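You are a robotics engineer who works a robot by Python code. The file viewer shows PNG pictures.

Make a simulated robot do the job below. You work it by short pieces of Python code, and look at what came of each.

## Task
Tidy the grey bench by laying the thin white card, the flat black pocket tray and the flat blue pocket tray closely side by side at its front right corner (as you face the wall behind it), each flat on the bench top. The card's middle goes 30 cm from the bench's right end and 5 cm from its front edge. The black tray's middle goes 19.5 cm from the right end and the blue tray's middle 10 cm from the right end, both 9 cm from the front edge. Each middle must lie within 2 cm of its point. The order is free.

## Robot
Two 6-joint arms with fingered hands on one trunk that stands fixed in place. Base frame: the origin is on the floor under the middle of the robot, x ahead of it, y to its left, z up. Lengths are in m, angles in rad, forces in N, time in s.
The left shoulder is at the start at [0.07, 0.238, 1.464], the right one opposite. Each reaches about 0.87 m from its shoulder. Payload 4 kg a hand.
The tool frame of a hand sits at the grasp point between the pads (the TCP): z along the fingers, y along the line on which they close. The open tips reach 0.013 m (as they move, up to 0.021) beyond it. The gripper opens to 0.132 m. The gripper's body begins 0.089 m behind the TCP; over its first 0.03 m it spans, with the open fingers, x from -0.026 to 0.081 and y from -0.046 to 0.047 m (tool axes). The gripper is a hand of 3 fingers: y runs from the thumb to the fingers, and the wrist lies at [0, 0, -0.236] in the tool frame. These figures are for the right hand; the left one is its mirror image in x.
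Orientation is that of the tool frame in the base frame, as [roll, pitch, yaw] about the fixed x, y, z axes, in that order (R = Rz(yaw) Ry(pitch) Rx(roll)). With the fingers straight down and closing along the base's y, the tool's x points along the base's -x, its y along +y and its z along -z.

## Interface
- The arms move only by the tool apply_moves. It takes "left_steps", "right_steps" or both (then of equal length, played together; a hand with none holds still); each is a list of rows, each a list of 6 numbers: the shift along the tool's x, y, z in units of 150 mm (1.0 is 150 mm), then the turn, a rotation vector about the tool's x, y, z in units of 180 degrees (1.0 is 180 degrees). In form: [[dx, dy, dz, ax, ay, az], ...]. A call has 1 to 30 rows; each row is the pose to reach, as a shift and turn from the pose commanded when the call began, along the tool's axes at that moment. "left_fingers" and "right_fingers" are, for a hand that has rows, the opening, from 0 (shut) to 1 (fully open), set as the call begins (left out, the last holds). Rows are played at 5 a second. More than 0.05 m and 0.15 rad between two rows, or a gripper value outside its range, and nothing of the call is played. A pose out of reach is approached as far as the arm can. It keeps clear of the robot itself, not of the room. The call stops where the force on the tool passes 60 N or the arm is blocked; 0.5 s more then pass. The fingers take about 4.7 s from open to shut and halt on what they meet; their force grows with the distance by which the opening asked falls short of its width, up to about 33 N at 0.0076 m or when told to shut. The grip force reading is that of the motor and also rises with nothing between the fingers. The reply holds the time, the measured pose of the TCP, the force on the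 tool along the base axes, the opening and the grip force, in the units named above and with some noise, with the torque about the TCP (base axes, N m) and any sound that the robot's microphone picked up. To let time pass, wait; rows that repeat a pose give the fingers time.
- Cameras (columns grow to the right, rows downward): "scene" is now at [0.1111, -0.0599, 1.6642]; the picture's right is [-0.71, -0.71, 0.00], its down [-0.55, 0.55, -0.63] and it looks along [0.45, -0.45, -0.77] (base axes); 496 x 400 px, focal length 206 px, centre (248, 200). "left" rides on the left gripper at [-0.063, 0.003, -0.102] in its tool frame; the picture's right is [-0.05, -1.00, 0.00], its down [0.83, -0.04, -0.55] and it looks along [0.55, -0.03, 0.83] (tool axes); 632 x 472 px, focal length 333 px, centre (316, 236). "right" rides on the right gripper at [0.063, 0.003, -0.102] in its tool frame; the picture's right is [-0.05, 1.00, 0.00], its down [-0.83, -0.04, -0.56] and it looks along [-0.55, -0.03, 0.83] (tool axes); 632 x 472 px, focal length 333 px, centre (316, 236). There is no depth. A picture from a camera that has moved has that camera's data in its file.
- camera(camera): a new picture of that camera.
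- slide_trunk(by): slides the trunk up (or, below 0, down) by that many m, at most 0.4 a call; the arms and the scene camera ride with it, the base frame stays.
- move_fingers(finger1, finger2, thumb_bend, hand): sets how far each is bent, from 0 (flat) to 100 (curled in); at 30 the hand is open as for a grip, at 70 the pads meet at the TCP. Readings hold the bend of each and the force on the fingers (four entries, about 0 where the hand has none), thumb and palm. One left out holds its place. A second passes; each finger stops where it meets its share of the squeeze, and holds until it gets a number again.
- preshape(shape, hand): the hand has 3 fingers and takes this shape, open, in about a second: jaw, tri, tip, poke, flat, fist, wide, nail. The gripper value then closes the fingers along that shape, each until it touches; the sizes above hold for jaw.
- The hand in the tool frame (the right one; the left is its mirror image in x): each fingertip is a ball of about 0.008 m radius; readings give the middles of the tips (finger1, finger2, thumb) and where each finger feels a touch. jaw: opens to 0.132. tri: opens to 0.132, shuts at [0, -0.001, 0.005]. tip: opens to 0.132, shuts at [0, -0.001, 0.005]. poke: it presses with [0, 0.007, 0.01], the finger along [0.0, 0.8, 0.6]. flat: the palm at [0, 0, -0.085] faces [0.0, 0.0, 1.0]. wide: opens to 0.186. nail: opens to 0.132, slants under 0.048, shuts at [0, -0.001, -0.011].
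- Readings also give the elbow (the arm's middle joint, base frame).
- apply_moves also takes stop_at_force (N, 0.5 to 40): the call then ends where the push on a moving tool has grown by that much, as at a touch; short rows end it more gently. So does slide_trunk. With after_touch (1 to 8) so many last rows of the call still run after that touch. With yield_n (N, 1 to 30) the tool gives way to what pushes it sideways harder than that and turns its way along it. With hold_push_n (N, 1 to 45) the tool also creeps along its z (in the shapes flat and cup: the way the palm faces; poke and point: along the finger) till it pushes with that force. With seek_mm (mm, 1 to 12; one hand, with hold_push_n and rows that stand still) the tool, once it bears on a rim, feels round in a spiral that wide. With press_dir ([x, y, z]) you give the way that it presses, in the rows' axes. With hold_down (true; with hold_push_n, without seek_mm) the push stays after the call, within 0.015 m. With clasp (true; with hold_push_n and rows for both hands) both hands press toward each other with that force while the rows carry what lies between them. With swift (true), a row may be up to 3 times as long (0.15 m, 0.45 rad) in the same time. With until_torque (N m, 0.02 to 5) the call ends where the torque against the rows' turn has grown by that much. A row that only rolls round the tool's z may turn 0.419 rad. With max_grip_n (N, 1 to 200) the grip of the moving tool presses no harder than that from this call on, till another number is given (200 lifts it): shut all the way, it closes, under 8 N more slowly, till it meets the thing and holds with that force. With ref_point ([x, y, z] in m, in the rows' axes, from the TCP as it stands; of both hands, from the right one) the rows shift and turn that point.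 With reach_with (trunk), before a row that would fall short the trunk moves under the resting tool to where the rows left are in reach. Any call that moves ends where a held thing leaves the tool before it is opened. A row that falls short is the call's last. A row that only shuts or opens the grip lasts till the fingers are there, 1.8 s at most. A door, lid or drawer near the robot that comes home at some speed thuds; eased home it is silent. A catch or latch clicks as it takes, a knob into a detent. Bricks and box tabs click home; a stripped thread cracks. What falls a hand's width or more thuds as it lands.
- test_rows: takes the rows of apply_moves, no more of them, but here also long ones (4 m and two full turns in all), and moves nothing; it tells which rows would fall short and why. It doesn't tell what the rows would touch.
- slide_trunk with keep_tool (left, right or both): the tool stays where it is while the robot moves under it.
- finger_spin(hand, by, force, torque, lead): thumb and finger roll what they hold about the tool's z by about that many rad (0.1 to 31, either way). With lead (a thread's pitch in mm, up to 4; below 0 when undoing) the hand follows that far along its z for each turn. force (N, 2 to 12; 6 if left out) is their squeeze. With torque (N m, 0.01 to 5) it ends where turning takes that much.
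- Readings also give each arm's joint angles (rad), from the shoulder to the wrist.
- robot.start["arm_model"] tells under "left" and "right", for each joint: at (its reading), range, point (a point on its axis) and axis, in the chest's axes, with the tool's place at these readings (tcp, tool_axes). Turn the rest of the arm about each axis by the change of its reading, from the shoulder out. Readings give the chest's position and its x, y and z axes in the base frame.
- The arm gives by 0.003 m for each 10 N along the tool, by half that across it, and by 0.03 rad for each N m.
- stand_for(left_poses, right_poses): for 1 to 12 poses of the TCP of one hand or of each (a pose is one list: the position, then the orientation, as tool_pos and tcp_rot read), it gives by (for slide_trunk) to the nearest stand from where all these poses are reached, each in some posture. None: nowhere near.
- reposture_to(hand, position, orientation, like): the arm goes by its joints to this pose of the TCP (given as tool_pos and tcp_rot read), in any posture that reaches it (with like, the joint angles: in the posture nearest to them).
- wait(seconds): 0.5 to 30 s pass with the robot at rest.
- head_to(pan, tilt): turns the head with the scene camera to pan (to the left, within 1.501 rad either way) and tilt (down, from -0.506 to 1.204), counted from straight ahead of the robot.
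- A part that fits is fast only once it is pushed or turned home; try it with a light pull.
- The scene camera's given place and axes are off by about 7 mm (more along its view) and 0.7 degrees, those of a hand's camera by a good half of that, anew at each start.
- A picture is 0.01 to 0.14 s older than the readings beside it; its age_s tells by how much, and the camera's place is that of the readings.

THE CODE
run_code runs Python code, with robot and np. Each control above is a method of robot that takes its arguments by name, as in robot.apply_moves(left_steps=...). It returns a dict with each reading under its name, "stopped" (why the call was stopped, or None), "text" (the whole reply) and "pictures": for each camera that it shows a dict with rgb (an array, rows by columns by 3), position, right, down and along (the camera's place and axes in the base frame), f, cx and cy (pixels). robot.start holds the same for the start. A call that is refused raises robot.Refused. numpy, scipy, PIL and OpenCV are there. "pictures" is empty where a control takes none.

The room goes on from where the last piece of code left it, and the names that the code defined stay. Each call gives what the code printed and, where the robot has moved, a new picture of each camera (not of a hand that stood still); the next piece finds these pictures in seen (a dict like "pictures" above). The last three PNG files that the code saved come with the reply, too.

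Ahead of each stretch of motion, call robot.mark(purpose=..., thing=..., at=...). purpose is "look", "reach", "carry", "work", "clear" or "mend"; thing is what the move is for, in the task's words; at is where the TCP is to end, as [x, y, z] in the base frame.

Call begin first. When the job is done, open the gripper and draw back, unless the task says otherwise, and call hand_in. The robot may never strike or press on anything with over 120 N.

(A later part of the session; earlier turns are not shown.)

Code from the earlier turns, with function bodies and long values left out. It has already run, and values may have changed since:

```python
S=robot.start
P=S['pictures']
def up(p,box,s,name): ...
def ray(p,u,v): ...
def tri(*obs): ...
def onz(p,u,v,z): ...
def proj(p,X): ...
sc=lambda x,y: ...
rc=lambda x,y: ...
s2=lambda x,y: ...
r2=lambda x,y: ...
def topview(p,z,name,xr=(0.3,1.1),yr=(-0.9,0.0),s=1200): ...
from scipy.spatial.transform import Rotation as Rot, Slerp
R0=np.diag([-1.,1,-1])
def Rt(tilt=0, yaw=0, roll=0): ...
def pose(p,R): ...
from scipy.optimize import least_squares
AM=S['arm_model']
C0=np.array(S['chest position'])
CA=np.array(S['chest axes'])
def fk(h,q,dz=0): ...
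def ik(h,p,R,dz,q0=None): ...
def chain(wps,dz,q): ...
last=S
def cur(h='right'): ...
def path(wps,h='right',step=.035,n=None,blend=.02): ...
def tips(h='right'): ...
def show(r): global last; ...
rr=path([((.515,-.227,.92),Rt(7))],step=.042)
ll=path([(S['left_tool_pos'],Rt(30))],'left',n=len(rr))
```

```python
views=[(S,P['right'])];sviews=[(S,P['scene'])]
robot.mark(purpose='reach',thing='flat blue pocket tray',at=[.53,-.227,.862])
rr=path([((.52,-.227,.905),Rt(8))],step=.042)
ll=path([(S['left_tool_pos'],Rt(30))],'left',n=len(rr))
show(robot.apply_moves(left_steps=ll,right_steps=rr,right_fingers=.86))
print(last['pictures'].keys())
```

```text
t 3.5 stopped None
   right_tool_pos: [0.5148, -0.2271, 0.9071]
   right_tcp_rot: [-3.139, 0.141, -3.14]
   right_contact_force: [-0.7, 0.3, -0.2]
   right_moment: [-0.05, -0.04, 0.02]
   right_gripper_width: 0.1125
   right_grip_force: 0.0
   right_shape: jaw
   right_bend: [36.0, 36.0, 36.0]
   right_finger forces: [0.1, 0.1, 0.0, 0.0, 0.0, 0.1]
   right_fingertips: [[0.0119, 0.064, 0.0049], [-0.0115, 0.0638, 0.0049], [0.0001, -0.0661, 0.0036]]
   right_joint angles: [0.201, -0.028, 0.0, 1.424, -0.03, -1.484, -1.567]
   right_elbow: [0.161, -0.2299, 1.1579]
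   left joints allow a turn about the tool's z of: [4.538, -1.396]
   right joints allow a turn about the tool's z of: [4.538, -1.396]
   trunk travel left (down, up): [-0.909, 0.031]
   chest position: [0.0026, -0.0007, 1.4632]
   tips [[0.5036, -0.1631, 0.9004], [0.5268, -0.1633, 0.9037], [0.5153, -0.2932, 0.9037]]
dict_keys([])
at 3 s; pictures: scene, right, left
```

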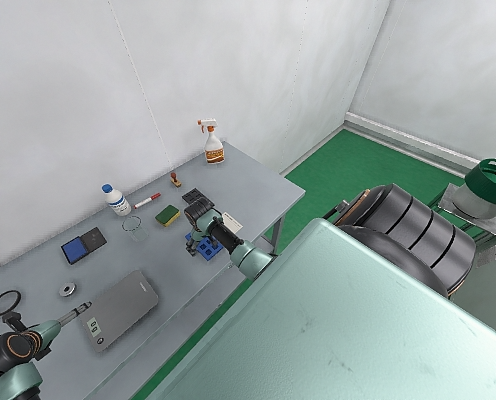

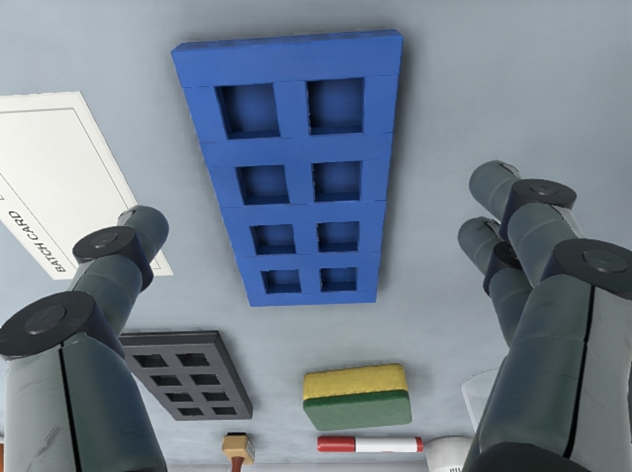

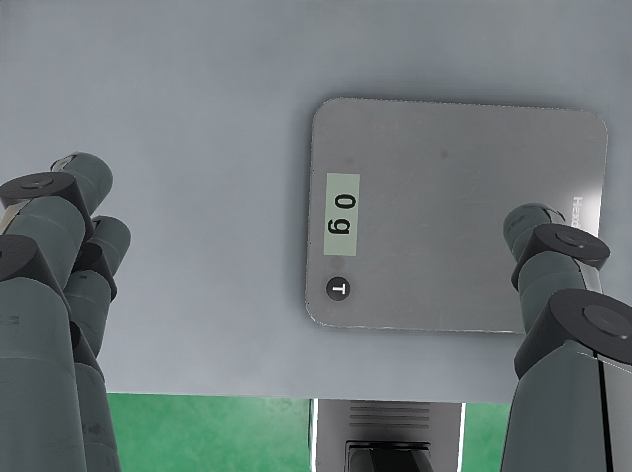

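```python
V1=seen['right'];S1=seen['scene'];views.append((last,V1));sviews.append((last,S1))
print({k:v for k,v in V1.items() if k!='rgb'});print(last['left_tool_pos'],last['left_tcp_rot'])
up(V1,(150,10,430,320),4,'a.png');up(V1,(0,70,280,450),3,'b.png');up(S1,(210,130,320,260),8,'c.png')
```

```text
{'position': array([ 0.4377, -0.2243,  0.9998]), 'right': array([0.0499, 0.9987, 0.0055]), 'down': array([ 0.7456, -0.0409,  0.6652]), 'along': array([ 0.6646, -0.0291, -0.7466]), 'f': 333.3, 'cx': 316.0, 'cy': 236.0, 'age_s': 0.135}
[0.5433, 0.2378, 1.0052] [3.141, 0.526, -3.139]
at 3 s; pictures: a.png, b.png, c.png
```

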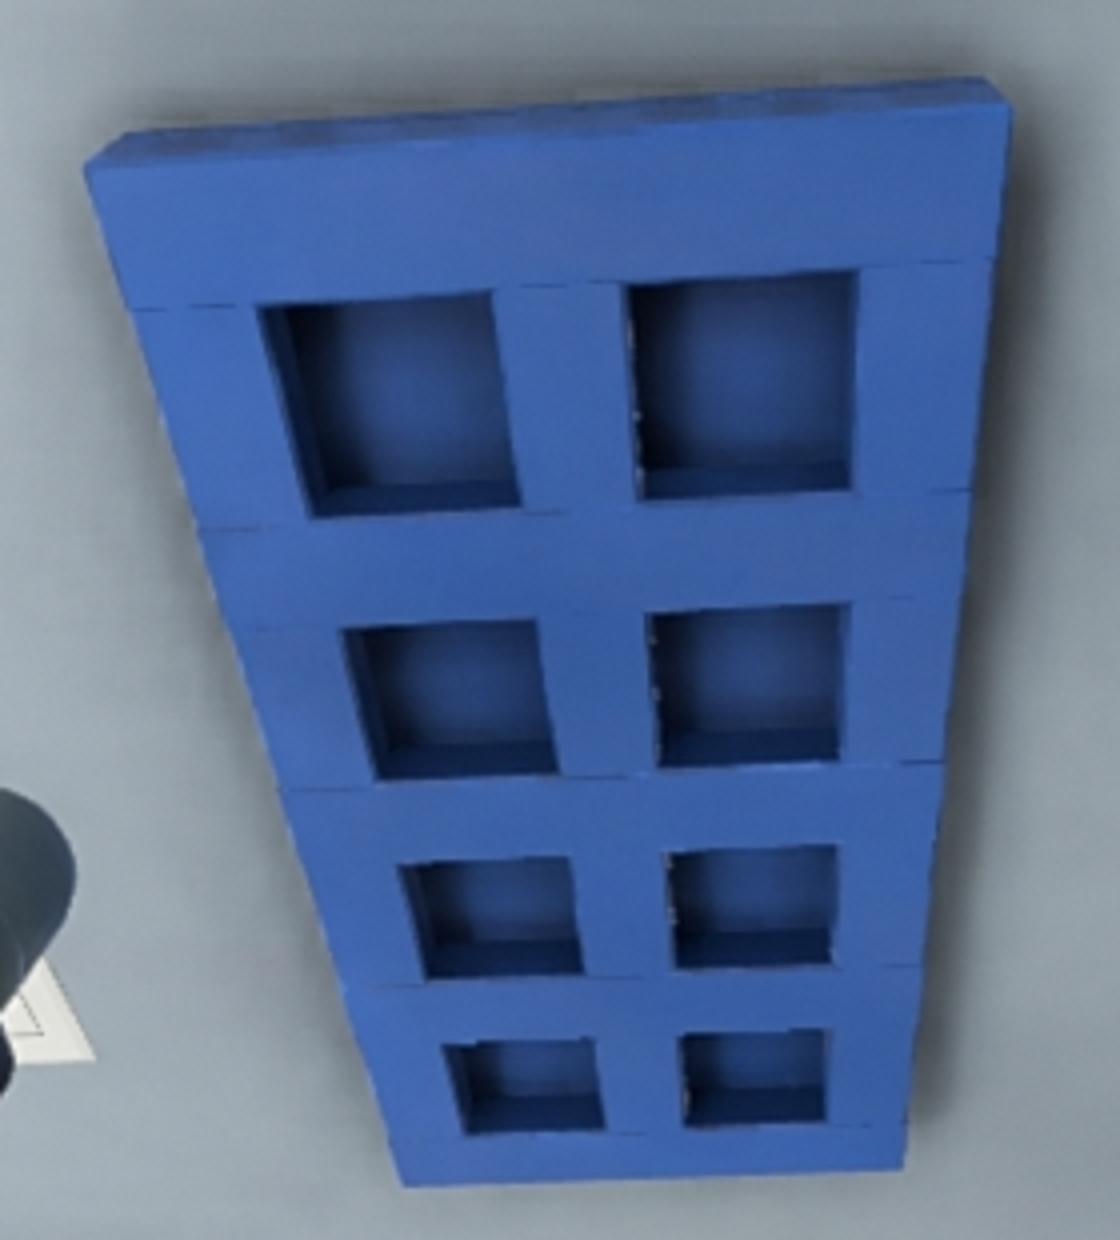

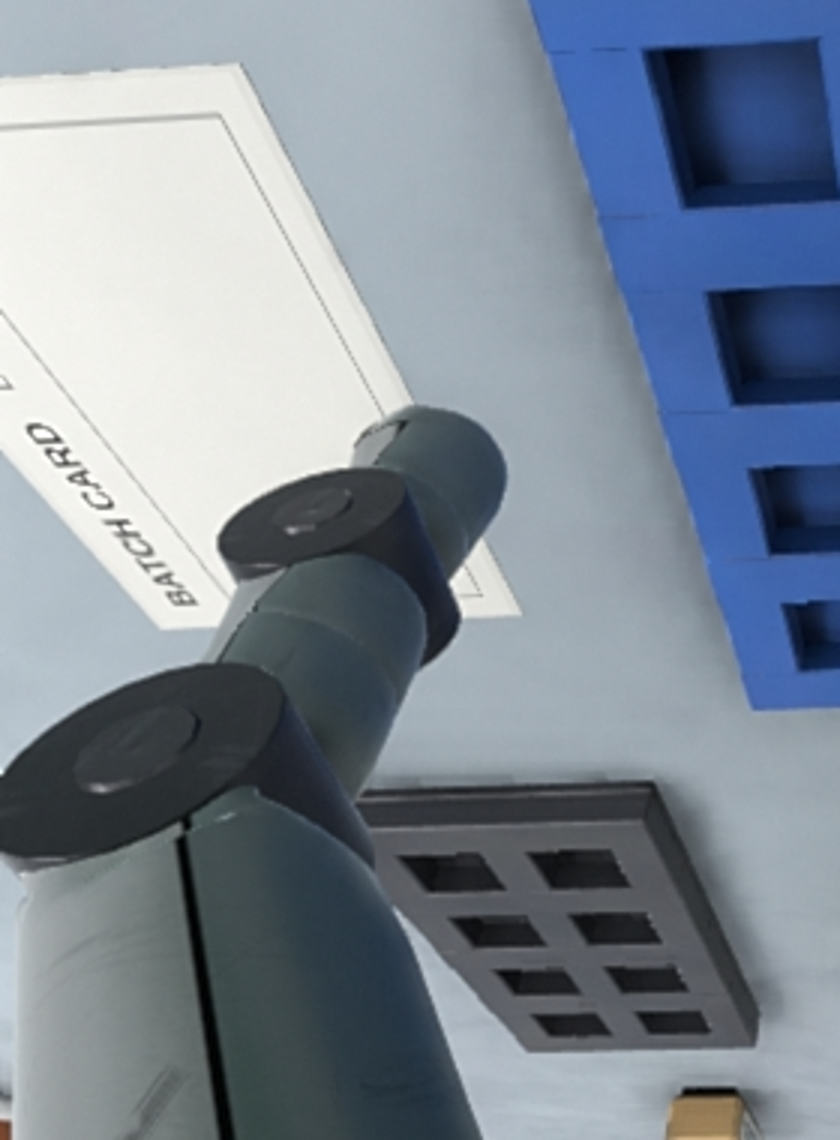

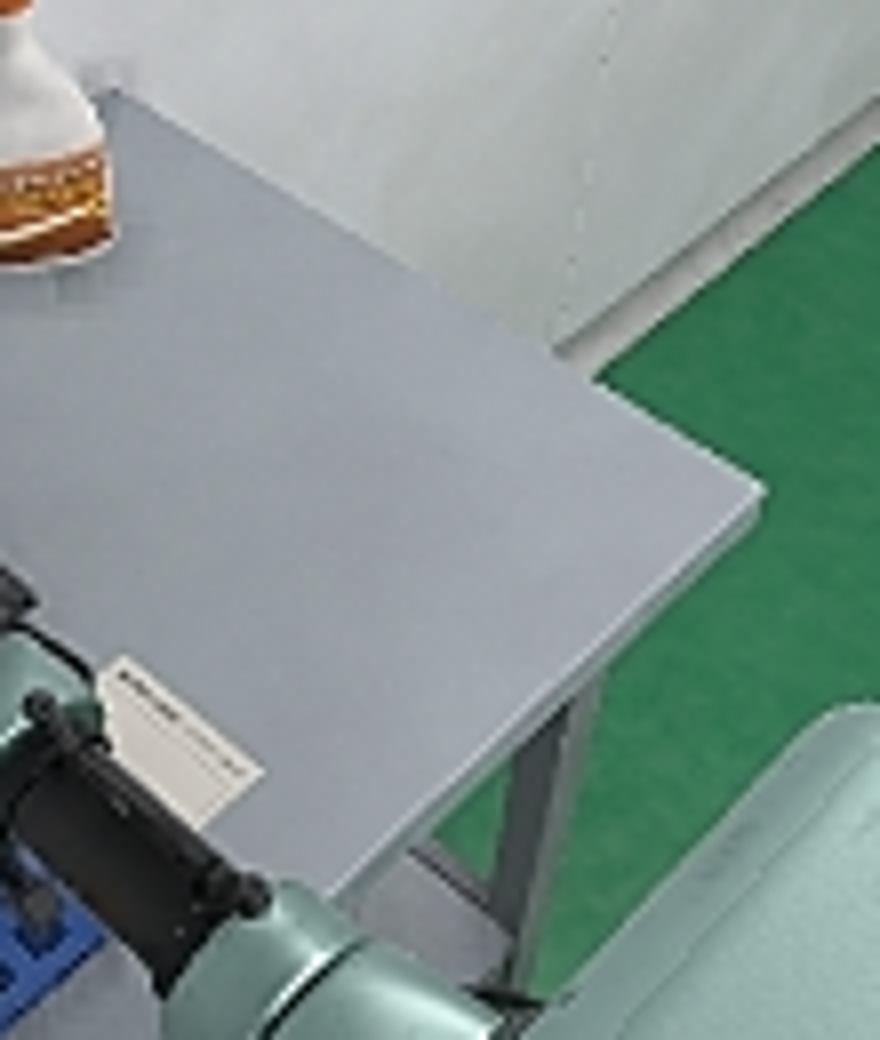

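```python
a4=lambda x,y:(V1,150+x/4,10+y/4);b3=lambda x,y:(V1,x/3,70+y/3);c8=lambda x,y:(S1,210+x/8,130+y/8)
# (object, sx, sy, top), cam kind, obs ; sx +1 far, sy +1 left
OBS=[]
def add(o,sx,sy,top,kind,ob):OBS.append((o,sx,sy,top,kind,ob))
for (sx,sy),a in zip([(1,-1),(-1,-1),(-1,1),(1,1)],[(606,404),(806,567),(656,696),(460,521)]):add('card',sx,sy,1,'s',s2(*a))
for (sx,sy),a in zip([(1,-1),(-1,-1),(1,1)],[(167,561),(231,162),(528,549)]):add('card',sx,sy,1,'r',r2(*a))
for (sx,sy),a in zip([(1,-1),(-1,1),(1,1)],[(160,630),(240,63),(522,615)]):add('card',sx,sy,1,'r',b3(*a))
for (sx,sy),a in zip([(1,-1),(-1,-1),(-1,1),(1,1)],[(276,142),(490,320),(340,434),(127,240)]):add('blk',sx,sy,1,'s',s2(*a))
for (sx,sy,t),a in zip([(1,-1,1),(-1,-1,1),(1,-1,0),(-1,-1,0),(-1,1,0)],[(140,1068),(188,770),(131,1040),(185,731),(519,721)]):add('blk',sx,sy,t,'r',r2(*a))
for (sx,sy,t),a in zip([(1,-1,1),(1,1,1),(1,1,0),(-1,1,0),(-1,1,1)],[(527,1051),(755,1046),(759,1016),(653,781),(643,820)]):add('blk',sx,sy,t,'r',b3(*a))
for (sx,sy),a in zip([(1,-1),(-1,-1),(-1,1),(1,1)],[(333,545),(585,790),(410,950),(160,680)]):add('blue',sx,sy,1,'s',s2(*a))
for (sx,sy,t),a in zip([(1,-1,1),(1,1,1),(-1,1,1),(-1,1,0),(-1,-1,1),(-1,-1,0)],[(403,1187),(904,1168),(1013,105),(985,76),(83,167),(126,132)]):add('blue',sx,sy,t,'r',a4(*a))
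add('corner',0,0,0,'s',c8(768,489));add('corner',0,0,0,'r',rc(-2,417))
def corr(p,e):
    M=np.array([p['right'],p['down'],p['along']]).T;M2=M@Rot.from_rotvec(e[3:]).as_matrix()
    q=dict(p);q.update(position=p['position']+M@e[:3],right=M2[:,0],down=M2[:,1],along=M2[:,2]);return q
def unpack(x):
    return dict(r=x[:6],s=x[6:12],Z=x[12],card=np.r_[x[13:18],.0008],blk=x[18:24],blue=x[24:30],corner=np.r_[x[30:32],0,0,0,0])
def pt(b,sx,sy,t,Z):
    c,s=np.cos(b[2]),np.sin(b[2]);u,v=sx*b[3]/2,sy*b[4]/2
    return np.array([b[0]+c*u-s*v,b[1]+s*u+c*v,Z+t*b[5]])
def res(x):
    d=unpack(x);r=[]
    for o,sx,sy,t,k,(p,u,v) in OBS:
        r+=list((proj(corr(p,d[k]),pt(d[o],sx,sy,t,d['Z']))-[u,v])/(.7 if k=='r' else .4))
    return np.r_[r,x[:3]/.003,x[3:6]/.005,x[6:9]/.006,x[9:12]/.009]
x0=np.r_[np.zeros(12),.842,.548,-.363,0,.122,.086,.757,-.349,0,.16,.088,.012,.548,-.227,0,.16,.088,.012,.4,-.8]
sol=least_squares(res,x0,x_scale=.01);D=unpack(sol.x);sd=unpack(np.sqrt(np.diag(np.linalg.inv(sol.jac.T@sol.jac))))
for k in D:print(k,D[k],sd[k])
print(np.round(sol.fun,1))
for t in tips():print(proj(V1,t),proj(corr(V1,D['r']),t))
```

```text
r [ 0.0011  0.0006 -0.0029  0.0012 -0.009   0.0076] [0.0028 0.0028 0.0027 0.0021 0.0025 0.0021]
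s [ 0.0021 -0.002   0.0046 -0.0012  0.0099  0.0139] [0.0043 0.0047 0.0035 0.0049 0.0043 0.0036]
Z 0.8511652072087084 0.0029742388526112474
card [ 0.5386 -0.3699 -0.0037  0.1197  0.0837  0.0008] [0.0028 0.003  0.0037 0.0006 0.0005 0.0008]
blk [ 0.7454 -0.3592 -0.0021  0.1565  0.0848  0.0108] [0.0031 0.0031 0.0038 0.0012 0.0006 0.0005]
blue [ 0.5424 -0.2358 -0.004   0.1565  0.0855  0.0131] [0.0029 0.0029 0.003  0.001  0.0005 0.0007]
corner [ 0.3944 -0.7955  0.      0.      0.      0.    ] [0.0028 0.0034 0.     0.     0.     0.    ]
[ 1.1  0.6 -0.5  0.4 -0.1  0.4  0.8  0.2  0.4  0.6  0.   0.6  0.3  0.2 -0.3  0.3 -0.  -0.2 -0.1  0.2  0.  -0.1 -0.4  0.2 -0.7 -0.4 -0.1 -0.2 -0.9
  0.7  1.4  0.3 -0.5 -2.  -0.7  0.4 -1.1  0.   0.3  0.6  0.3  0.1  0.3 -0.4 -0.2  0.1  0.3 -1.3 -0.   0.5 -0.  -0.1 -0.1 -1.5  0.  -0.2 -0.5  0.2
  0.3  0.1 -0.2 -0.2  0.2 -0.2  0.3 -0.3 -0.   0.5  0.2  0.2  0.   0.1  0.4  0.2 -1.   0.2 -1.8  1.5  0.3 -0.3  0.8 -0.1  1.1  1.5]
[499.033  180.2047] [494.8145 178.7204]
[483.299  236.0254] [480.4895 233.7143]
[141.8681 227.321 ] [146.5608 227.754 ]
at 3 s; pictures: none, as the robot has not moved
```

```python
robot.mark(purpose='reach',thing='flat blue pocket tray',at=[.525,-.235,.866])
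show(robot.slide_trunk(by=-.17,keep_tool='both'))
print(last['left_tool_pos'],last['left_tcp_rot'],last['left_elbow'])
```

```text
t 6.4 stopped None
   right_tool_pos: [0.5149, -0.2262, 0.9087]
   right_tcp_rot: [-3.139, 0.141, -3.14]
   right_contact_force: [0.3, -0.2, -0.1]
   right_moment: [-0.02, -0.01, 0.0]
   right_gripper_width: 0.1125
   right_grip_force: 0.1
   right_shape: jaw
   right_bend: [36.0, 36.0, 36.0]
   right_finger forces: [0.1, 0.0, 0.1, 0.1, 0.1, 0.1]
   right_fingertips: [[0.0119, 0.064, 0.0049], [-0.0115, 0.0638, 0.0049], [0.0001, -0.0661, 0.0036]]
   right_joint angles: [0.312, -0.042, 0.0, 1.827, -0.047, -1.997, -1.585]
   right_elbow: [0.1951, -0.2261, 1.0012]
   trunk travel left (down, up): [-0.739, 0.201]
   chest position: [0.0033, -0.0003, 1.2954]
   tips [[0.5037, -0.1622, 0.902], [0.5269, -0.1624, 0.9053], [0.5154, -0.2923, 0.9053]]
[0.543, 0.2365, 1.0064] [-3.14, 0.526, -3.139] [0.1876, 0.2393, 0.9952]
at 6 s; pictures: scene
```

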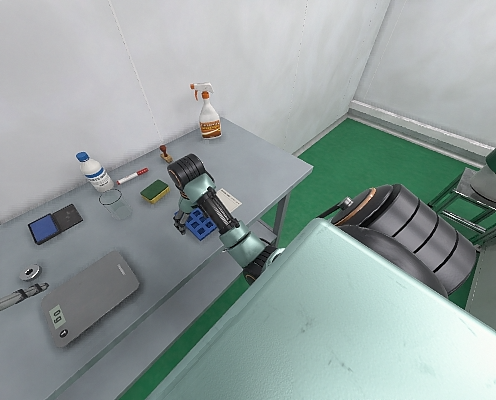

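```python
sviews.append((last,seen['scene']));S2=seen['scene']
DZ=last['chest position'][2]-C0[2]
RB=Rt(6,0,1.3)
print(ik('right',np.array([.464,-.70,.865]),RB,DZ,[.6,.9,0,.7,.8,-1.5,-2.2]))
p,R=cur()
rows=path([((.522,-.2345,.877),RB)],n=3)
show(robot.apply_moves(right_steps=rows))
V2=robot.camera(camera='right')['pictures']['right']
rows=path([((.522,-.2345,.859),RB)],n=9)
show(robot.apply_moves(right_steps=rows,stop_at_force=2.5))
```

```text
(array([ 0.6618,  0.8857,  0.    ,  0.5589,  0.748 , -1.41  , -2.3016]), np.float64(1.5678501286301846e-12))
t 7.4 stopped None
   right_tool_pos: [0.5221, -0.2357, 0.8755]
   right_tcp_rot: [3.115, 0.101, 3.138]
   right_contact_force: [0.1, 1.0, 0.0]
   right_moment: [-0.02, -0.01, -0.02]
   right_gripper_width: 0.1125
   right_grip_force: 0.1
   right_shape: jaw
   right_bend: [36.0, 36.0, 36.0]
   right_finger forces: [0.0, 0.0, 0.0, 0.0, 0.1, 0.1]
   right_fingertips: [[0.0119, 0.064, 0.0049], [-0.0115, 0.0638, 0.0049], [0.0001, -0.0661, 0.0036]]
   right_joint angles: [0.318, 0.014, 0.0, 1.712, 0.044, -1.925, -1.555]
   right_elbow: [0.1994, -0.2412, 1.0018]
   right joints allow a turn about the tool's z of: [4.538, -1.396]
   trunk travel left (down, up): [-0.739, 0.201]
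   chest position: [0.0033, -0.0007, 1.2955]
   tips [[0.5108, -0.1716, 0.8711], [0.5341, -0.1718, 0.8735], [0.5223, -0.3017, 0.8702]]
t 9.4 stopped stopped in row 7 (right hand): the force on the tool changed by as much as was asked; the commanded pose now lies on the row's line, as far along as the tool got
   right_tool_pos: [0.5207, -0.2362, 0.8637]
   right_tcp_rot: [3.12, 0.107, 3.139]
   right_contact_force: [0.6, 0.9, 0.5]
   right_moment: [-0.02, -0.01, -0.03]
   right_gripper_width: 0.1124
   right_grip_force: 0.1
   right_shape: jaw
   right_bend: [36.0, 36.0, 36.0]
   right_finger forces: [0.2, 0.0, 0.0, 0.0, 0.2, 0.1]
   right_fingertips: [[0.0119, 0.064, 0.0049], [-0.0115, 0.0638, 0.0049], [0.0001, -0.0661, 0.0036]]
   right_joint angles: [0.3, 0.007, 0.0, 1.696, 0.028, -1.887, -1.56]
   right_elbow: [0.1936, -0.2381, 1.0015]
   right joints allow a turn about the tool's z of: [4.538, -1.396]
   trunk travel left (down, up): [-0.74, 0.2]
   chest position: [0.003, -0.0004, 1.2955]
   stopped in row 7 (right hand): the force on the tool changed by as much as was asked; the commanded pose now lies on the row's line, as far along as the tool got
   tips [[0.5094, -0.1721, 0.8589], [0.5327, -0.1723, 0.8614], [0.521, -0.3022, 0.8587]]
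at 9 s; pictures: scene, right
```

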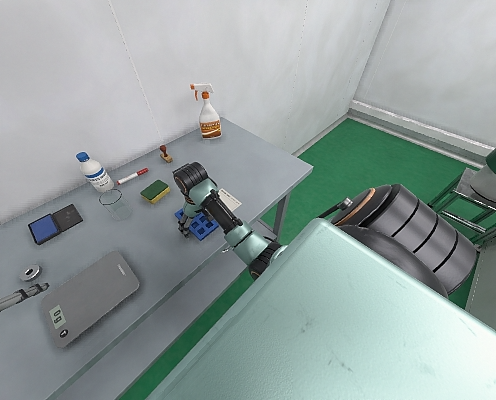

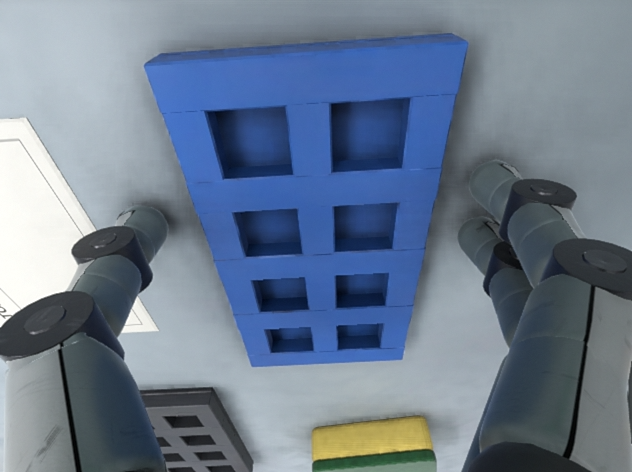

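```python
V3=seen['right'];views.append((last,V3))
show(robot.apply_moves(right_steps=[[0,0,0,0,0,0]],right_fingers=.55,max_grip_n=18))
```

```text
t 10.9 stopped None
   right_tool_pos: [0.5207, -0.2359, 0.8642]
   right_tcp_rot: [3.12, 0.107, 3.139]
   right_contact_force: [0.1, 0.3, 0.9]
   right_mean force: [-0.2, -0.11, 1.3]
   right_moment: [-0.06, 0.04, 0.02]
   right_gripper_width: 0.0774
   right_grip_force: 18.2
   right_shape: jaw
   right_bend: [47.0, 47.0, 45.0]
   right_finger forces: [9.4, 8.9, 0.0, 0.0, 17.3, 0.1]
   right_fingertips: [[0.0127, 0.0458, 0.0047], [-0.0118, 0.0462, 0.0046], [0.0001, -0.051, 0.0039]]
   right_touch: [[0.0125, 0.0411, 0.0055], [-0.0124, 0.0401, 0.0051], [0.0002, -0.0451, 0.004]]
   right_joint angles: [0.302, 0.007, 0.0, 1.696, 0.028, -1.888, -1.56]
   right_elbow: [0.1936, -0.2381, 1.0015]
   right joints allow a turn about the tool's z of: [4.538, -1.396]
   trunk travel left (down, up): [-0.74, 0.2]
   chest position: [0.0029, -0.0003, 1.2955]
   tips [[0.5086, -0.19, 0.8592], [0.5329, -0.1896, 0.8619], [0.521, -0.2868, 0.8592]]
at 11 s; pictures: scene, right
```

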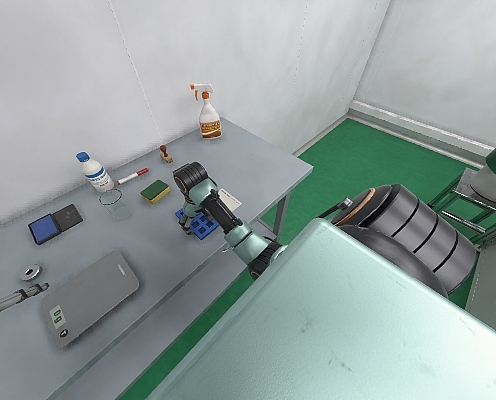

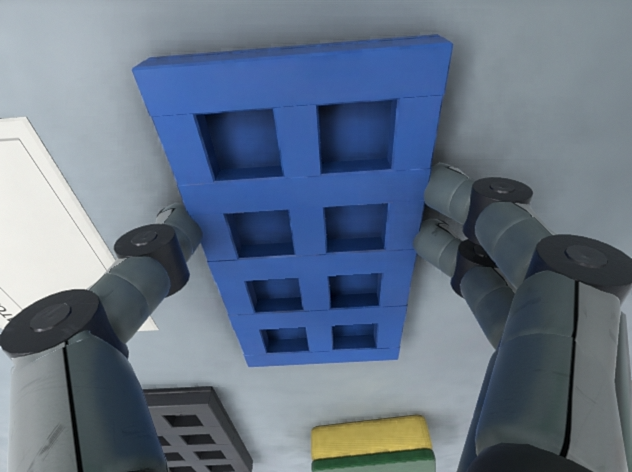

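```python
V4=seen['right'];views.append((last,V4));G_blue=last
p,R=cur();RB=R.copy()
robot.mark(purpose='carry',thing='flat blue pocket tray',at=[.463,-.699,.864])
rows=path([(p+[0,0,.024],RB),((.463,-.699,.886),RB),((.463,-.699,.876),RB)],step=.03,blend=.015)
print(len(rows),robot.test_rows(right_steps=rows)['text'])
show(robot.apply_moves(right_steps=rows))
```

```text
22 every row is in reach
right fingertips at the last pose, as now bent (base frame): [[0.453, -0.651, 0.871], [0.477, -0.652, 0.874], [0.464, -0.749, 0.872]]
t 16.5 stopped None
   right_tool_pos: [0.4638, -0.6971, 0.8775]
   right_tcp_rot: [3.12, 0.109, 3.14]
   right_contact_force: [-1.2, 0.1, -1.0]
   right_moment: [0.01, 0.04, 0.01]
   right_gripper_width: 0.0771
   right_grip_force: 18.0
   right_shape: jaw
   right_bend: [47.0, 47.0, 45.0]
   right_finger forces: [9.4, 9.0, 0.0, 0.0, 18.4, 0.1]
   right_fingertips: [[0.0115, 0.0449, 0.0047], [-0.0118, 0.0462, 0.0046], [0.0001, -0.051, 0.0039]]
   right_touch: [[0.0109, 0.0399, 0.005], [-0.0119, 0.0406, 0.0056], [0.0, -0.0447, 0.0041]]
   right_joint angles: [0.562, 0.927, 0.0, 0.716, 0.826, -1.461, -2.224]
   right_elbow: [0.1975, -0.4954, 1.1507]
   right joints allow a turn about the tool's z of: [5.236, -0.698]
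   trunk travel left (down, up): [-0.74, 0.2]
   chest position: [0.0023, -0.0021, 1.2948]
   tips [[0.4528, -0.6521, 0.8725], [0.476, -0.6508, 0.8752], [0.4642, -0.748, 0.8725]]
at 16 s; pictures: scene, right
```

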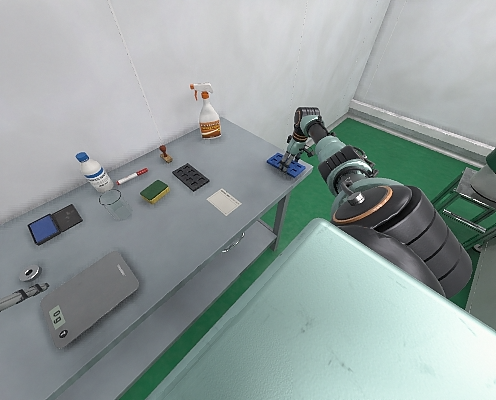

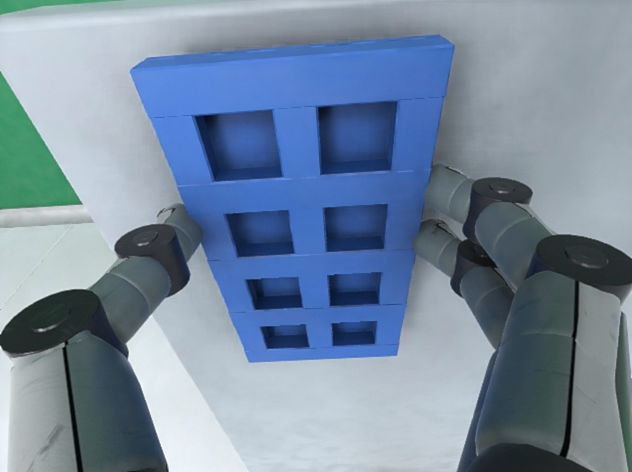

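```python
V5=seen['right'];views.append((last,V5));Z=.8508
c=corr(V5,D['r'])
print('right end',[onz(c,*a,Z) for a in [(0,70),(82,204),(165,338),(247,468)]])
print('front',[onz(c,*a,Z) for a in [(20,26),(200,14),(400,3)]])
q=np.array([onz(c,*a,Z+.012+.0135) for a in [(130.5,70),(454.5,44),(398,355),(248,362)]]);print(q,q.mean(0))
c4=corr(V4,D['r']);q=np.array([onz(c4,*a,Z+.012) for a in [(132.5,69),(453,43.5),(399,358.5),(247,366.5)]]);print(q,q.mean(0))
topview(c,Z,'a.png',(.36,.66),(-.86,-.56),3000)
up(V5,(0,0,316,236),4,'b.png')
```

```text
right end [array([ 0.4107, -0.8001,  0.8508]), array([ 0.4653, -0.8005,  0.8508]), array([ 0.5693, -0.8005,  0.8508]), array([ 0.8298, -0.799 ,  0.8508])]
front [array([ 0.399 , -0.7857,  0.8508]), array([ 0.3996, -0.7287,  0.8508]), array([ 0.4009, -0.6664,  0.8508])]
[[ 0.4086 -0.7442  0.8763]
 [ 0.4084 -0.6568  0.8763]
 [ 0.5619 -0.6575  0.8763]
 [ 0.56   -0.7417  0.8763]] [ 0.4847 -0.7001  0.8763]
[[ 0.4663 -0.2815  0.8628]
 [ 0.466  -0.195   0.8628]
 [ 0.6236 -0.1942  0.8628]
 [ 0.6232 -0.281   0.8628]] [ 0.5448 -0.2379  0.8628]
at 16 s; pictures: a.png, b.png
```

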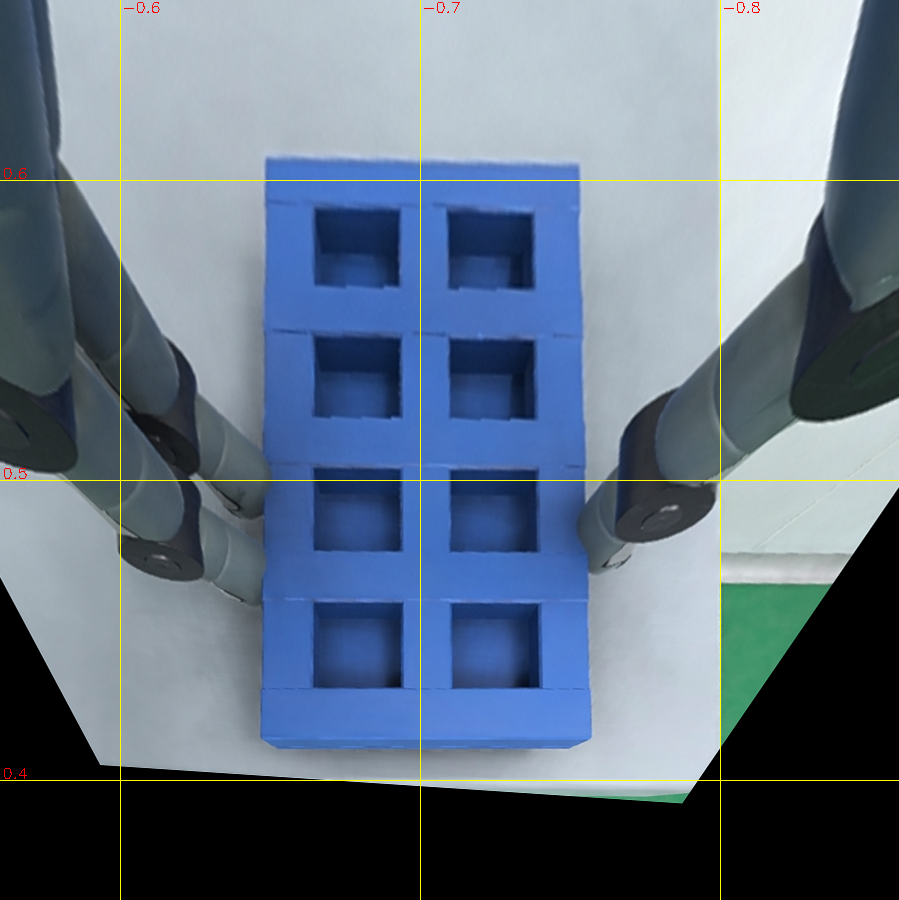

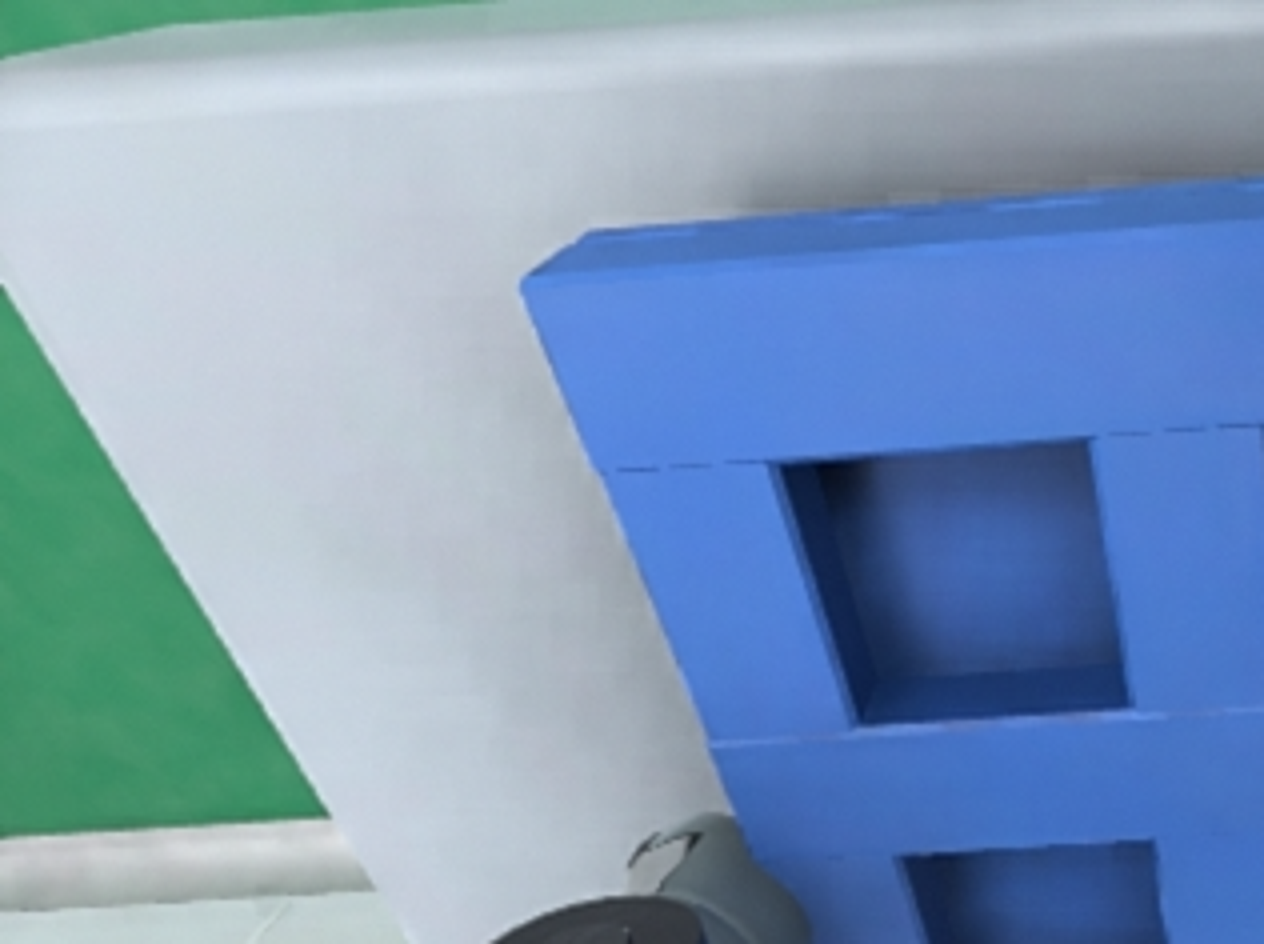

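```python
p,R=cur()
rows=path([((p[0]+.0005,p[1]-.0055,.868),RB),((p[0]+.0005,p[1]-.0055,.862),RB)],n=6,blend=.002)
show(robot.apply_moves(right_steps=rows,stop_at_force=4))
```

```text
t 18.5 stopped stopped in row 6 (right hand): the force on the tool changed by as much as was asked; the commanded pose now lies on the row's line, as far along as the tool got
   right_tool_pos: [0.4645, -0.7036, 0.8663]
   right_tcp_rot: [3.12, 0.109, 3.139]
   right_contact_force: [0.6, -0.6, -0.3]
   right_moment: [-0.08, -0.02, 0.01]
   right_gripper_width: 0.077
   right_grip_force: 17.9
   right_shape: jaw
   right_bend: [47.0, 47.0, 45.0]
   right_finger forces: [9.6, 9.1, 0.0, 0.1, 18.6, 0.1]
   right_fingertips: [[0.0115, 0.0449, 0.0047], [-0.0125, 0.0456, 0.0047], [0.0001, -0.051, 0.0039]]
   right_touch: [[0.0116, 0.0403, 0.0049], [-0.0115, 0.0393, 0.0047], [-0.0002, -0.0454, 0.0033]]
   right_joint angles: [0.637, 0.899, 0.0, 0.59, 0.771, -1.415, -2.292]
   right_elbow: [0.213, -0.4882, 1.1512]
   right joints allow a turn about the tool's z of: [5.236, -0.698]
   trunk travel left (down, up): [-0.74, 0.2]
   chest position: [0.0022, -0.0018, 1.2948]
   stopped in row 6 (right hand): the force on the tool changed by as much as was asked; the commanded pose now lies on the row's line, as far along as the tool got
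   tips [[0.4536, -0.6586, 0.8613], [0.4774, -0.6579, 0.864], [0.4648, -0.7545, 0.8613]]
at 18 s; pictures: scene, right
```

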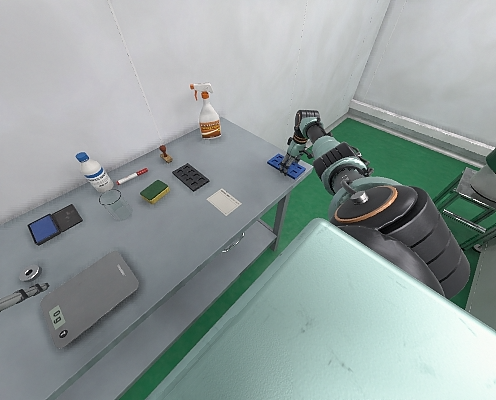

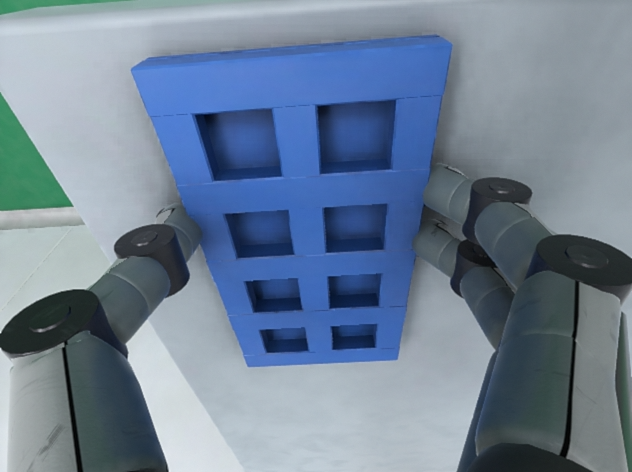

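```python
for x,t in [(.695,8),(.695,9),(.70,9),(.70,10),(.705,10),(.705,11)]:
    print(x,t,ik('right',np.array([x,-.358,.864]),Rt(t,0,1.7),DZ,[.95,.2,0,.7,.14,-1.5,-1.7]))
robot.mark(purpose='clear',thing='flat blue pocket tray',at=[.465,-.70,.90])
show(robot.apply_moves(right_steps=[[0,0,0,0,0,0]],right_fingers=.82))
p,R=cur();RK=Rt(10,0,1.7)
rows=path([(p+[0,0,.04],R),((.69,-.358,.905),RK),((.697,-.358,.864),RK)],step=.04)
print(robot.test_rows(right_steps=rows)['text'])
```

```text
0.695 8 (array([ 1.1044,  0.2028,  0.    ,  0.285 ,  0.1509, -1.2676, -1.7804]), np.float64(6.543112466661445e-13))
0.695 9 (array([ 1.0323,  0.2064,  0.    ,  0.4214,  0.1662, -1.3152, -1.769 ]), np.float64(1.693109608955724e-11))
0.7 9 (array([ 1.1533,  0.2012,  0.    ,  0.1875,  0.1478, -1.2011, -1.7904]), np.float64(0.00023134994469598062))
0.7 10 (array([ 1.0473,  0.2054,  0.    ,  0.3906,  0.1673, -1.2823, -1.773 ]), np.float64(3.5876885949450753e-10))
0.705 10 (array([ 1.1524,  0.2008,  0.    ,  0.1876,  0.1519, -1.1816, -1.7916]), np.float64(0.001111553589496742))
0.705 11 (array([ 1.0658,  0.2042,  0.    ,  0.3529,  0.1683, -1.2459, -1.7778]), np.float64(1.0797588246765433e-08))
t 20.1 stopped None
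   right_tool_pos: [0.4637, -0.7047, 0.8649]
   right_tcp_rot: [3.12, 0.109, 3.137]
   right_contact_force: [0.2, 0.3, 0.5]
   right_mean force: [0.11, -0.04, 0.61]
   right_moment: [-0.06, 0.01, -0.01]
   right_gripper_width: 0.109
   right_grip_force: 0.1
   right_shape: jaw
   right_bend: [37.0, 37.0, 37.0]
   right_finger forces: [0.1, 0.0, 0.0, 0.1, 0.8, 0.0]
   right_fingertips: [[0.0118, 0.0618, 0.0048], [-0.0117, 0.0624, 0.0055], [0.0001, -0.0634, 0.0044]]
   right_touch: [-, -, [0.0048, -0.0698, 0.0128]]
   right_joint angles: [0.641, 0.899, 0.0, 0.583, 0.77, -1.412, -2.295]
   right_elbow: [0.2153, -0.4902, 1.1551]
   right joints allow a turn about the tool's z of: [5.236, -0.698]
   trunk travel left (down, up): [-0.74, 0.2]
   chest position: [0.0022, -0.0017, 1.2948]
   tips [[0.4526, -0.6428, 0.8602], [0.4761, -0.6423, 0.862], [0.4639, -0.768, 0.8592]]
every row is in reach
right fingertips at the last pose, as now bent (base frame): [[0.686, -0.294, 0.857], [0.71, -0.294, 0.861], [0.698, -0.42, 0.856]]
at 20 s; pictures: scene, right
```

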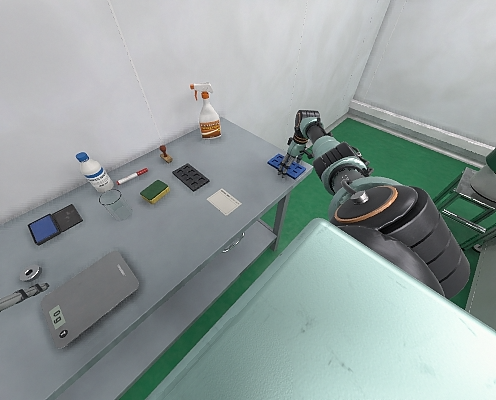

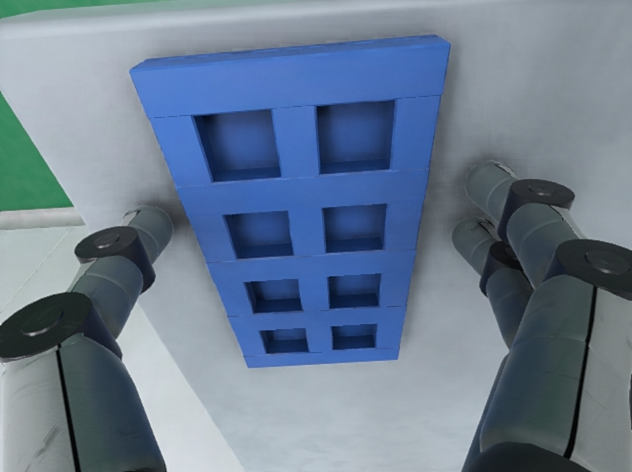

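```python
V6=seen['right'];views.append((last,V6))
robot.mark(purpose='reach',thing='flat black pocket tray',at=[.698,-.358,.864])
p,R=cur()
rows=path([(p+[0,0,.04],R),((.69,-.358,.905),RK),((.697,-.358,.884),RK)],step=.04)
show(robot.apply_moves(right_steps=rows))
```

```text
t 24.5 stopped None
   right_tool_pos: [0.6994, -0.355, 0.8798]
   right_tcp_rot: [3.113, 0.168, 3.135]
   right_contact_force: [-0.7, 0.2, -0.5]
   right_moment: [0.02, -0.03, 0.0]
   right_gripper_width: 0.1084
   right_grip_force: 0.1
   right_shape: jaw
   right_bend: [37.0, 37.0, 37.0]
   right_finger forces: [0.0, 0.1, 0.0, 0.0, 0.0, 0.0]
   right_fingertips: [[0.0118, 0.0618, 0.0048], [-0.0117, 0.0624, 0.0055], [-0.0004, -0.0635, 0.0043]]
   right_joint angles: [0.969, 0.209, 0.0, 0.604, 0.175, -1.417, -1.744]
   right_elbow: [0.3443, -0.304, 1.1397]
   right joints allow a turn about the tool's z of: [4.712, -1.222]
   trunk travel left (down, up): [-0.74, 0.2]
   chest position: [0.0037, -0.0008, 1.295]
   tips [[0.6887, -0.293, 0.8748], [0.712, -0.2925, 0.8781], [0.7004, -0.4184, 0.8738]]
at 24 s; pictures: scene, right
```

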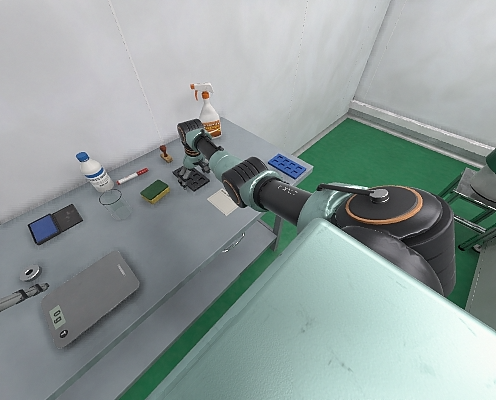

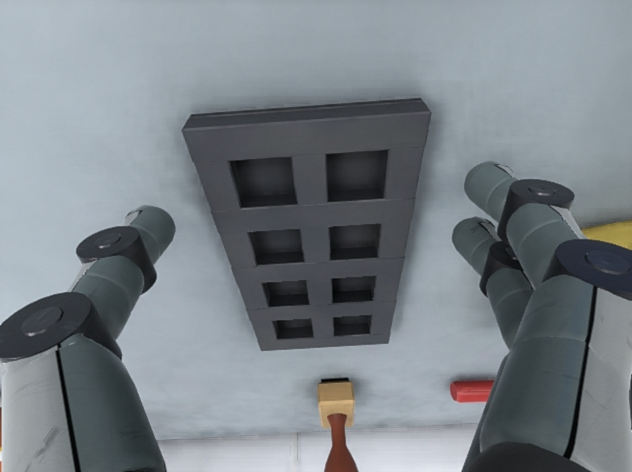

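```python
V7=seen['right'];views.append((last,V7));c=corr(V7,D['r'])
for h in (.010,.012):
    q=np.array([onz(c,*a,Z+h) for a in [(182,130),(431.5,112),(389,343.5),(261,351)]]);print(q,q.mean(0))
print([onz(c,*a,Z) for a in [(191,114.5),(421,97.5)]])
c=corr(V6,D['r'])
q=np.array([onz(c,*a,Z+.012) for a in [(129.5,70),(451,43),(398,359),(247,368)]]);print('blue',q,q.mean(0))
print('right end',[onz(c,*a,Z) for a in [(0,95),(66,205),(243,468)]])
print('front',[onz(c,*a,Z) for a in [(20,22),(200,11)]])
up(V7,(160,80,460,370),4,'a.png')
```

```text
[[ 0.6678 -0.4006  0.8608]
 [ 0.6683 -0.3132  0.8608]
 [ 0.8278 -0.3141  0.8608]
 [ 0.8269 -0.401   0.8608]] [ 0.7477 -0.3572  0.8608]
[[ 0.6669 -0.3998  0.8628]
 [ 0.6673 -0.3139  0.8628]
 [ 0.8241 -0.3149  0.8628]
 [ 0.8231 -0.4001  0.8628]] [ 0.7454 -0.3572  0.8628]
[array([ 0.6667, -0.3994,  0.8508]), array([ 0.667 , -0.3144,  0.8508])]
blue [[ 0.4091 -0.7513  0.8628]
 [ 0.4085 -0.6656  0.8628]
 [ 0.5648 -0.6648  0.8628]
 [ 0.5652 -0.7503  0.8628]] [ 0.4869 -0.708   0.8628]
right end [array([ 0.4157, -0.8001,  0.8508]), array([ 0.4571, -0.802 ,  0.8508]), array([ 0.7784, -0.7979,  0.8508])]
front [array([ 0.3976, -0.782 ,  0.8508]), array([ 0.3983, -0.732 ,  0.8508])]
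at 24 s; pictures: a.png
```

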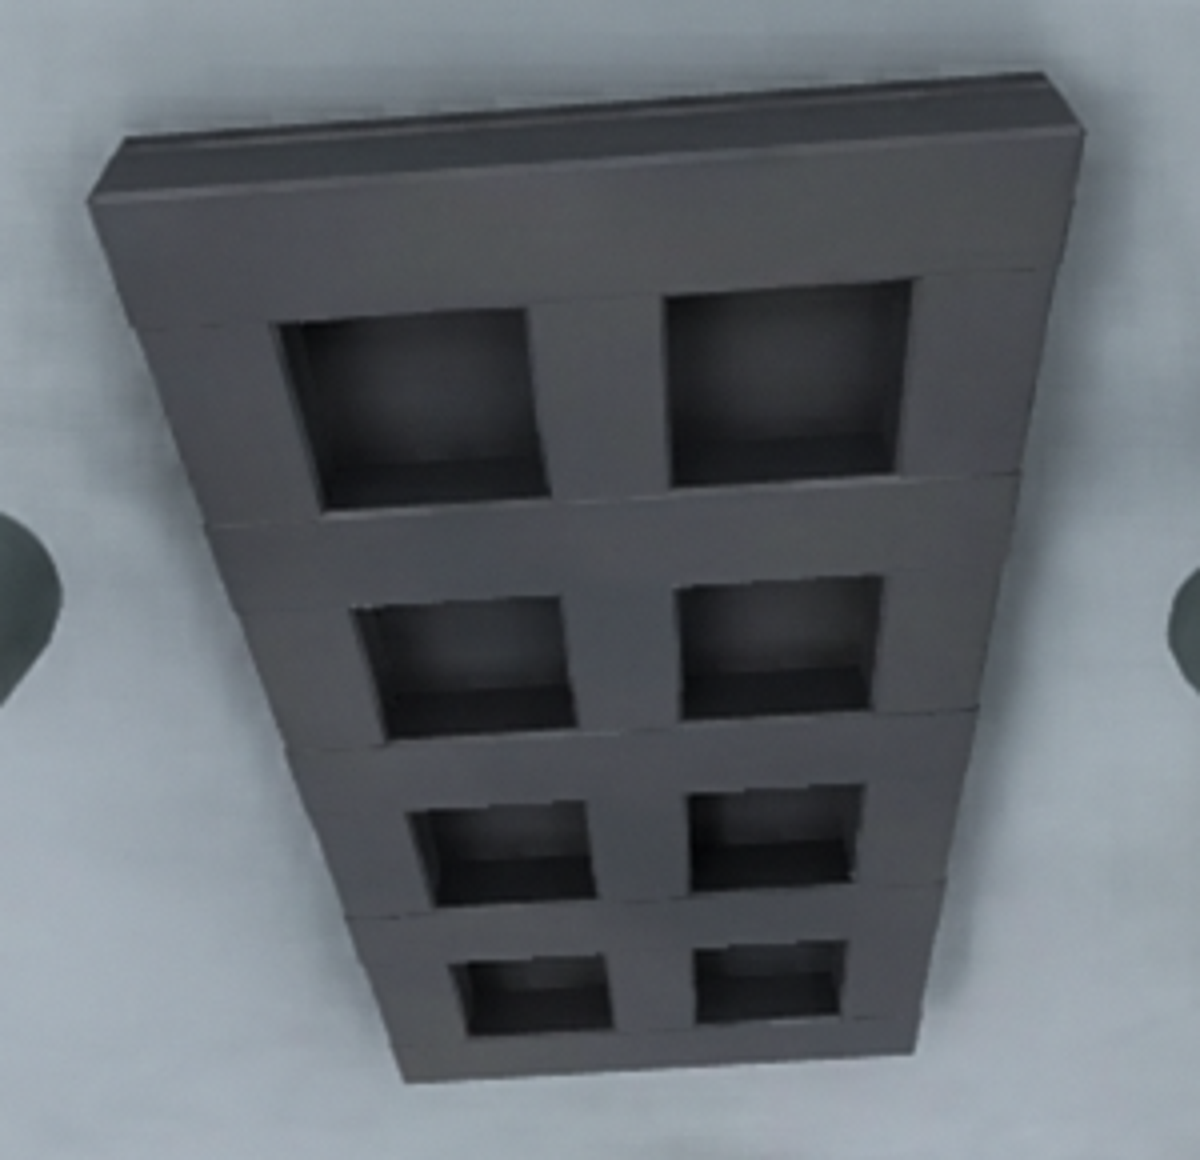

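```python
RK=Rt(9.8,0,1.4)
rows=path([((.699,-.3555,.860),RK)],n=7)
show(robot.apply_moves(right_steps=rows,stop_at_force=2.5))
t=tips()
if t[[0,2],2].max()<.8615:
    show(robot.apply_moves(right_steps=[[0,0,0,0,0,0]],right_fingers=.5,max_grip_n=24))
```

```text
t 26.4 stopped stopped in row 7 (right hand): the force on the tool changed by as much as was asked; the commanded pose now lies on the row's line, as far along as the tool got
   right_tool_pos: [0.6979, -0.3568, 0.8653]
   right_tcp_rot: [3.113, 0.168, 3.135]
   right_contact_force: [1.0, 0.8, 0.4]
   right_moment: [0.04, -0.03, 0.0]
   right_gripper_width: 0.1084
   right_grip_force: 0.1
   right_shape: jaw
   right_bend: [37.0, 37.0, 37.0]
   right_finger forces: [0.0, 0.0, 0.0, 0.0, 0.0, 0.0]
   right_fingertips: [[0.0118, 0.0618, 0.0048], [-0.0117, 0.0624, 0.0055], [-0.0004, -0.0635, 0.0043]]
   right_joint angles: [0.969, 0.208, 0.0, 0.555, 0.175, -1.368, -1.751]
   right_elbow: [0.3435, -0.3064, 1.1414]
   right joints allow a turn about the tool's z of: [4.712, -1.222]
   trunk travel left (down, up): [-0.74, 0.2]
   chest position: [0.0038, -0.0009, 1.295]
   stopped in row 7 (right hand): the force on the tool changed by as much as was asked; the commanded pose now lies on the row's line, as far along as the tool got
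   tips [[0.6872, -0.2948, 0.8603], [0.7105, -0.2943, 0.8636], [0.6989, -0.4202, 0.8593]]
t 27.9 stopped None
   right_tool_pos: [0.6975, -0.3563, 0.8651]
   right_tcp_rot: [3.114, 0.17, 3.136]
   right_contact_force: [-0.2, 0.3, 0.1]
   right_mean force: [0.0, 0.13, 0.65]
   right_moment: [0.05, 0.02, 0.01]
   right_gripper_width: 0.0761
   right_grip_force: 24.3
   right_shape: jaw
   right_bend: [48.0, 48.0, 46.0]
   right_finger forces: [12.9, 12.4, 0.0, 0.0, 24.2, 0.1]
   right_fingertips: [[0.0121, 0.0435, 0.0047], [-0.0116, 0.0453, 0.0053], [0.0006, -0.0505, 0.004]]
   right_touch: [[0.0116, 0.0396, 0.0043], [-0.0122, 0.0402, 0.0059], [0.0, -0.0456, 0.0034]]
   right_joint angles: [0.969, 0.208, 0.0, 0.555, 0.176, -1.368, -1.752]
   right_elbow: [0.3435, -0.3064, 1.1414]
   right joints allow a turn about the tool's z of: [4.712, -1.222]
   trunk travel left (down, up): [-0.74, 0.2]
   chest position: [0.0036, -0.0006, 1.295]
   tips [[0.6864, -0.3126, 0.8596], [0.7099, -0.3109, 0.8631], [0.6975, -0.4067, 0.8597]]
at 28 s; pictures: scene, right
```

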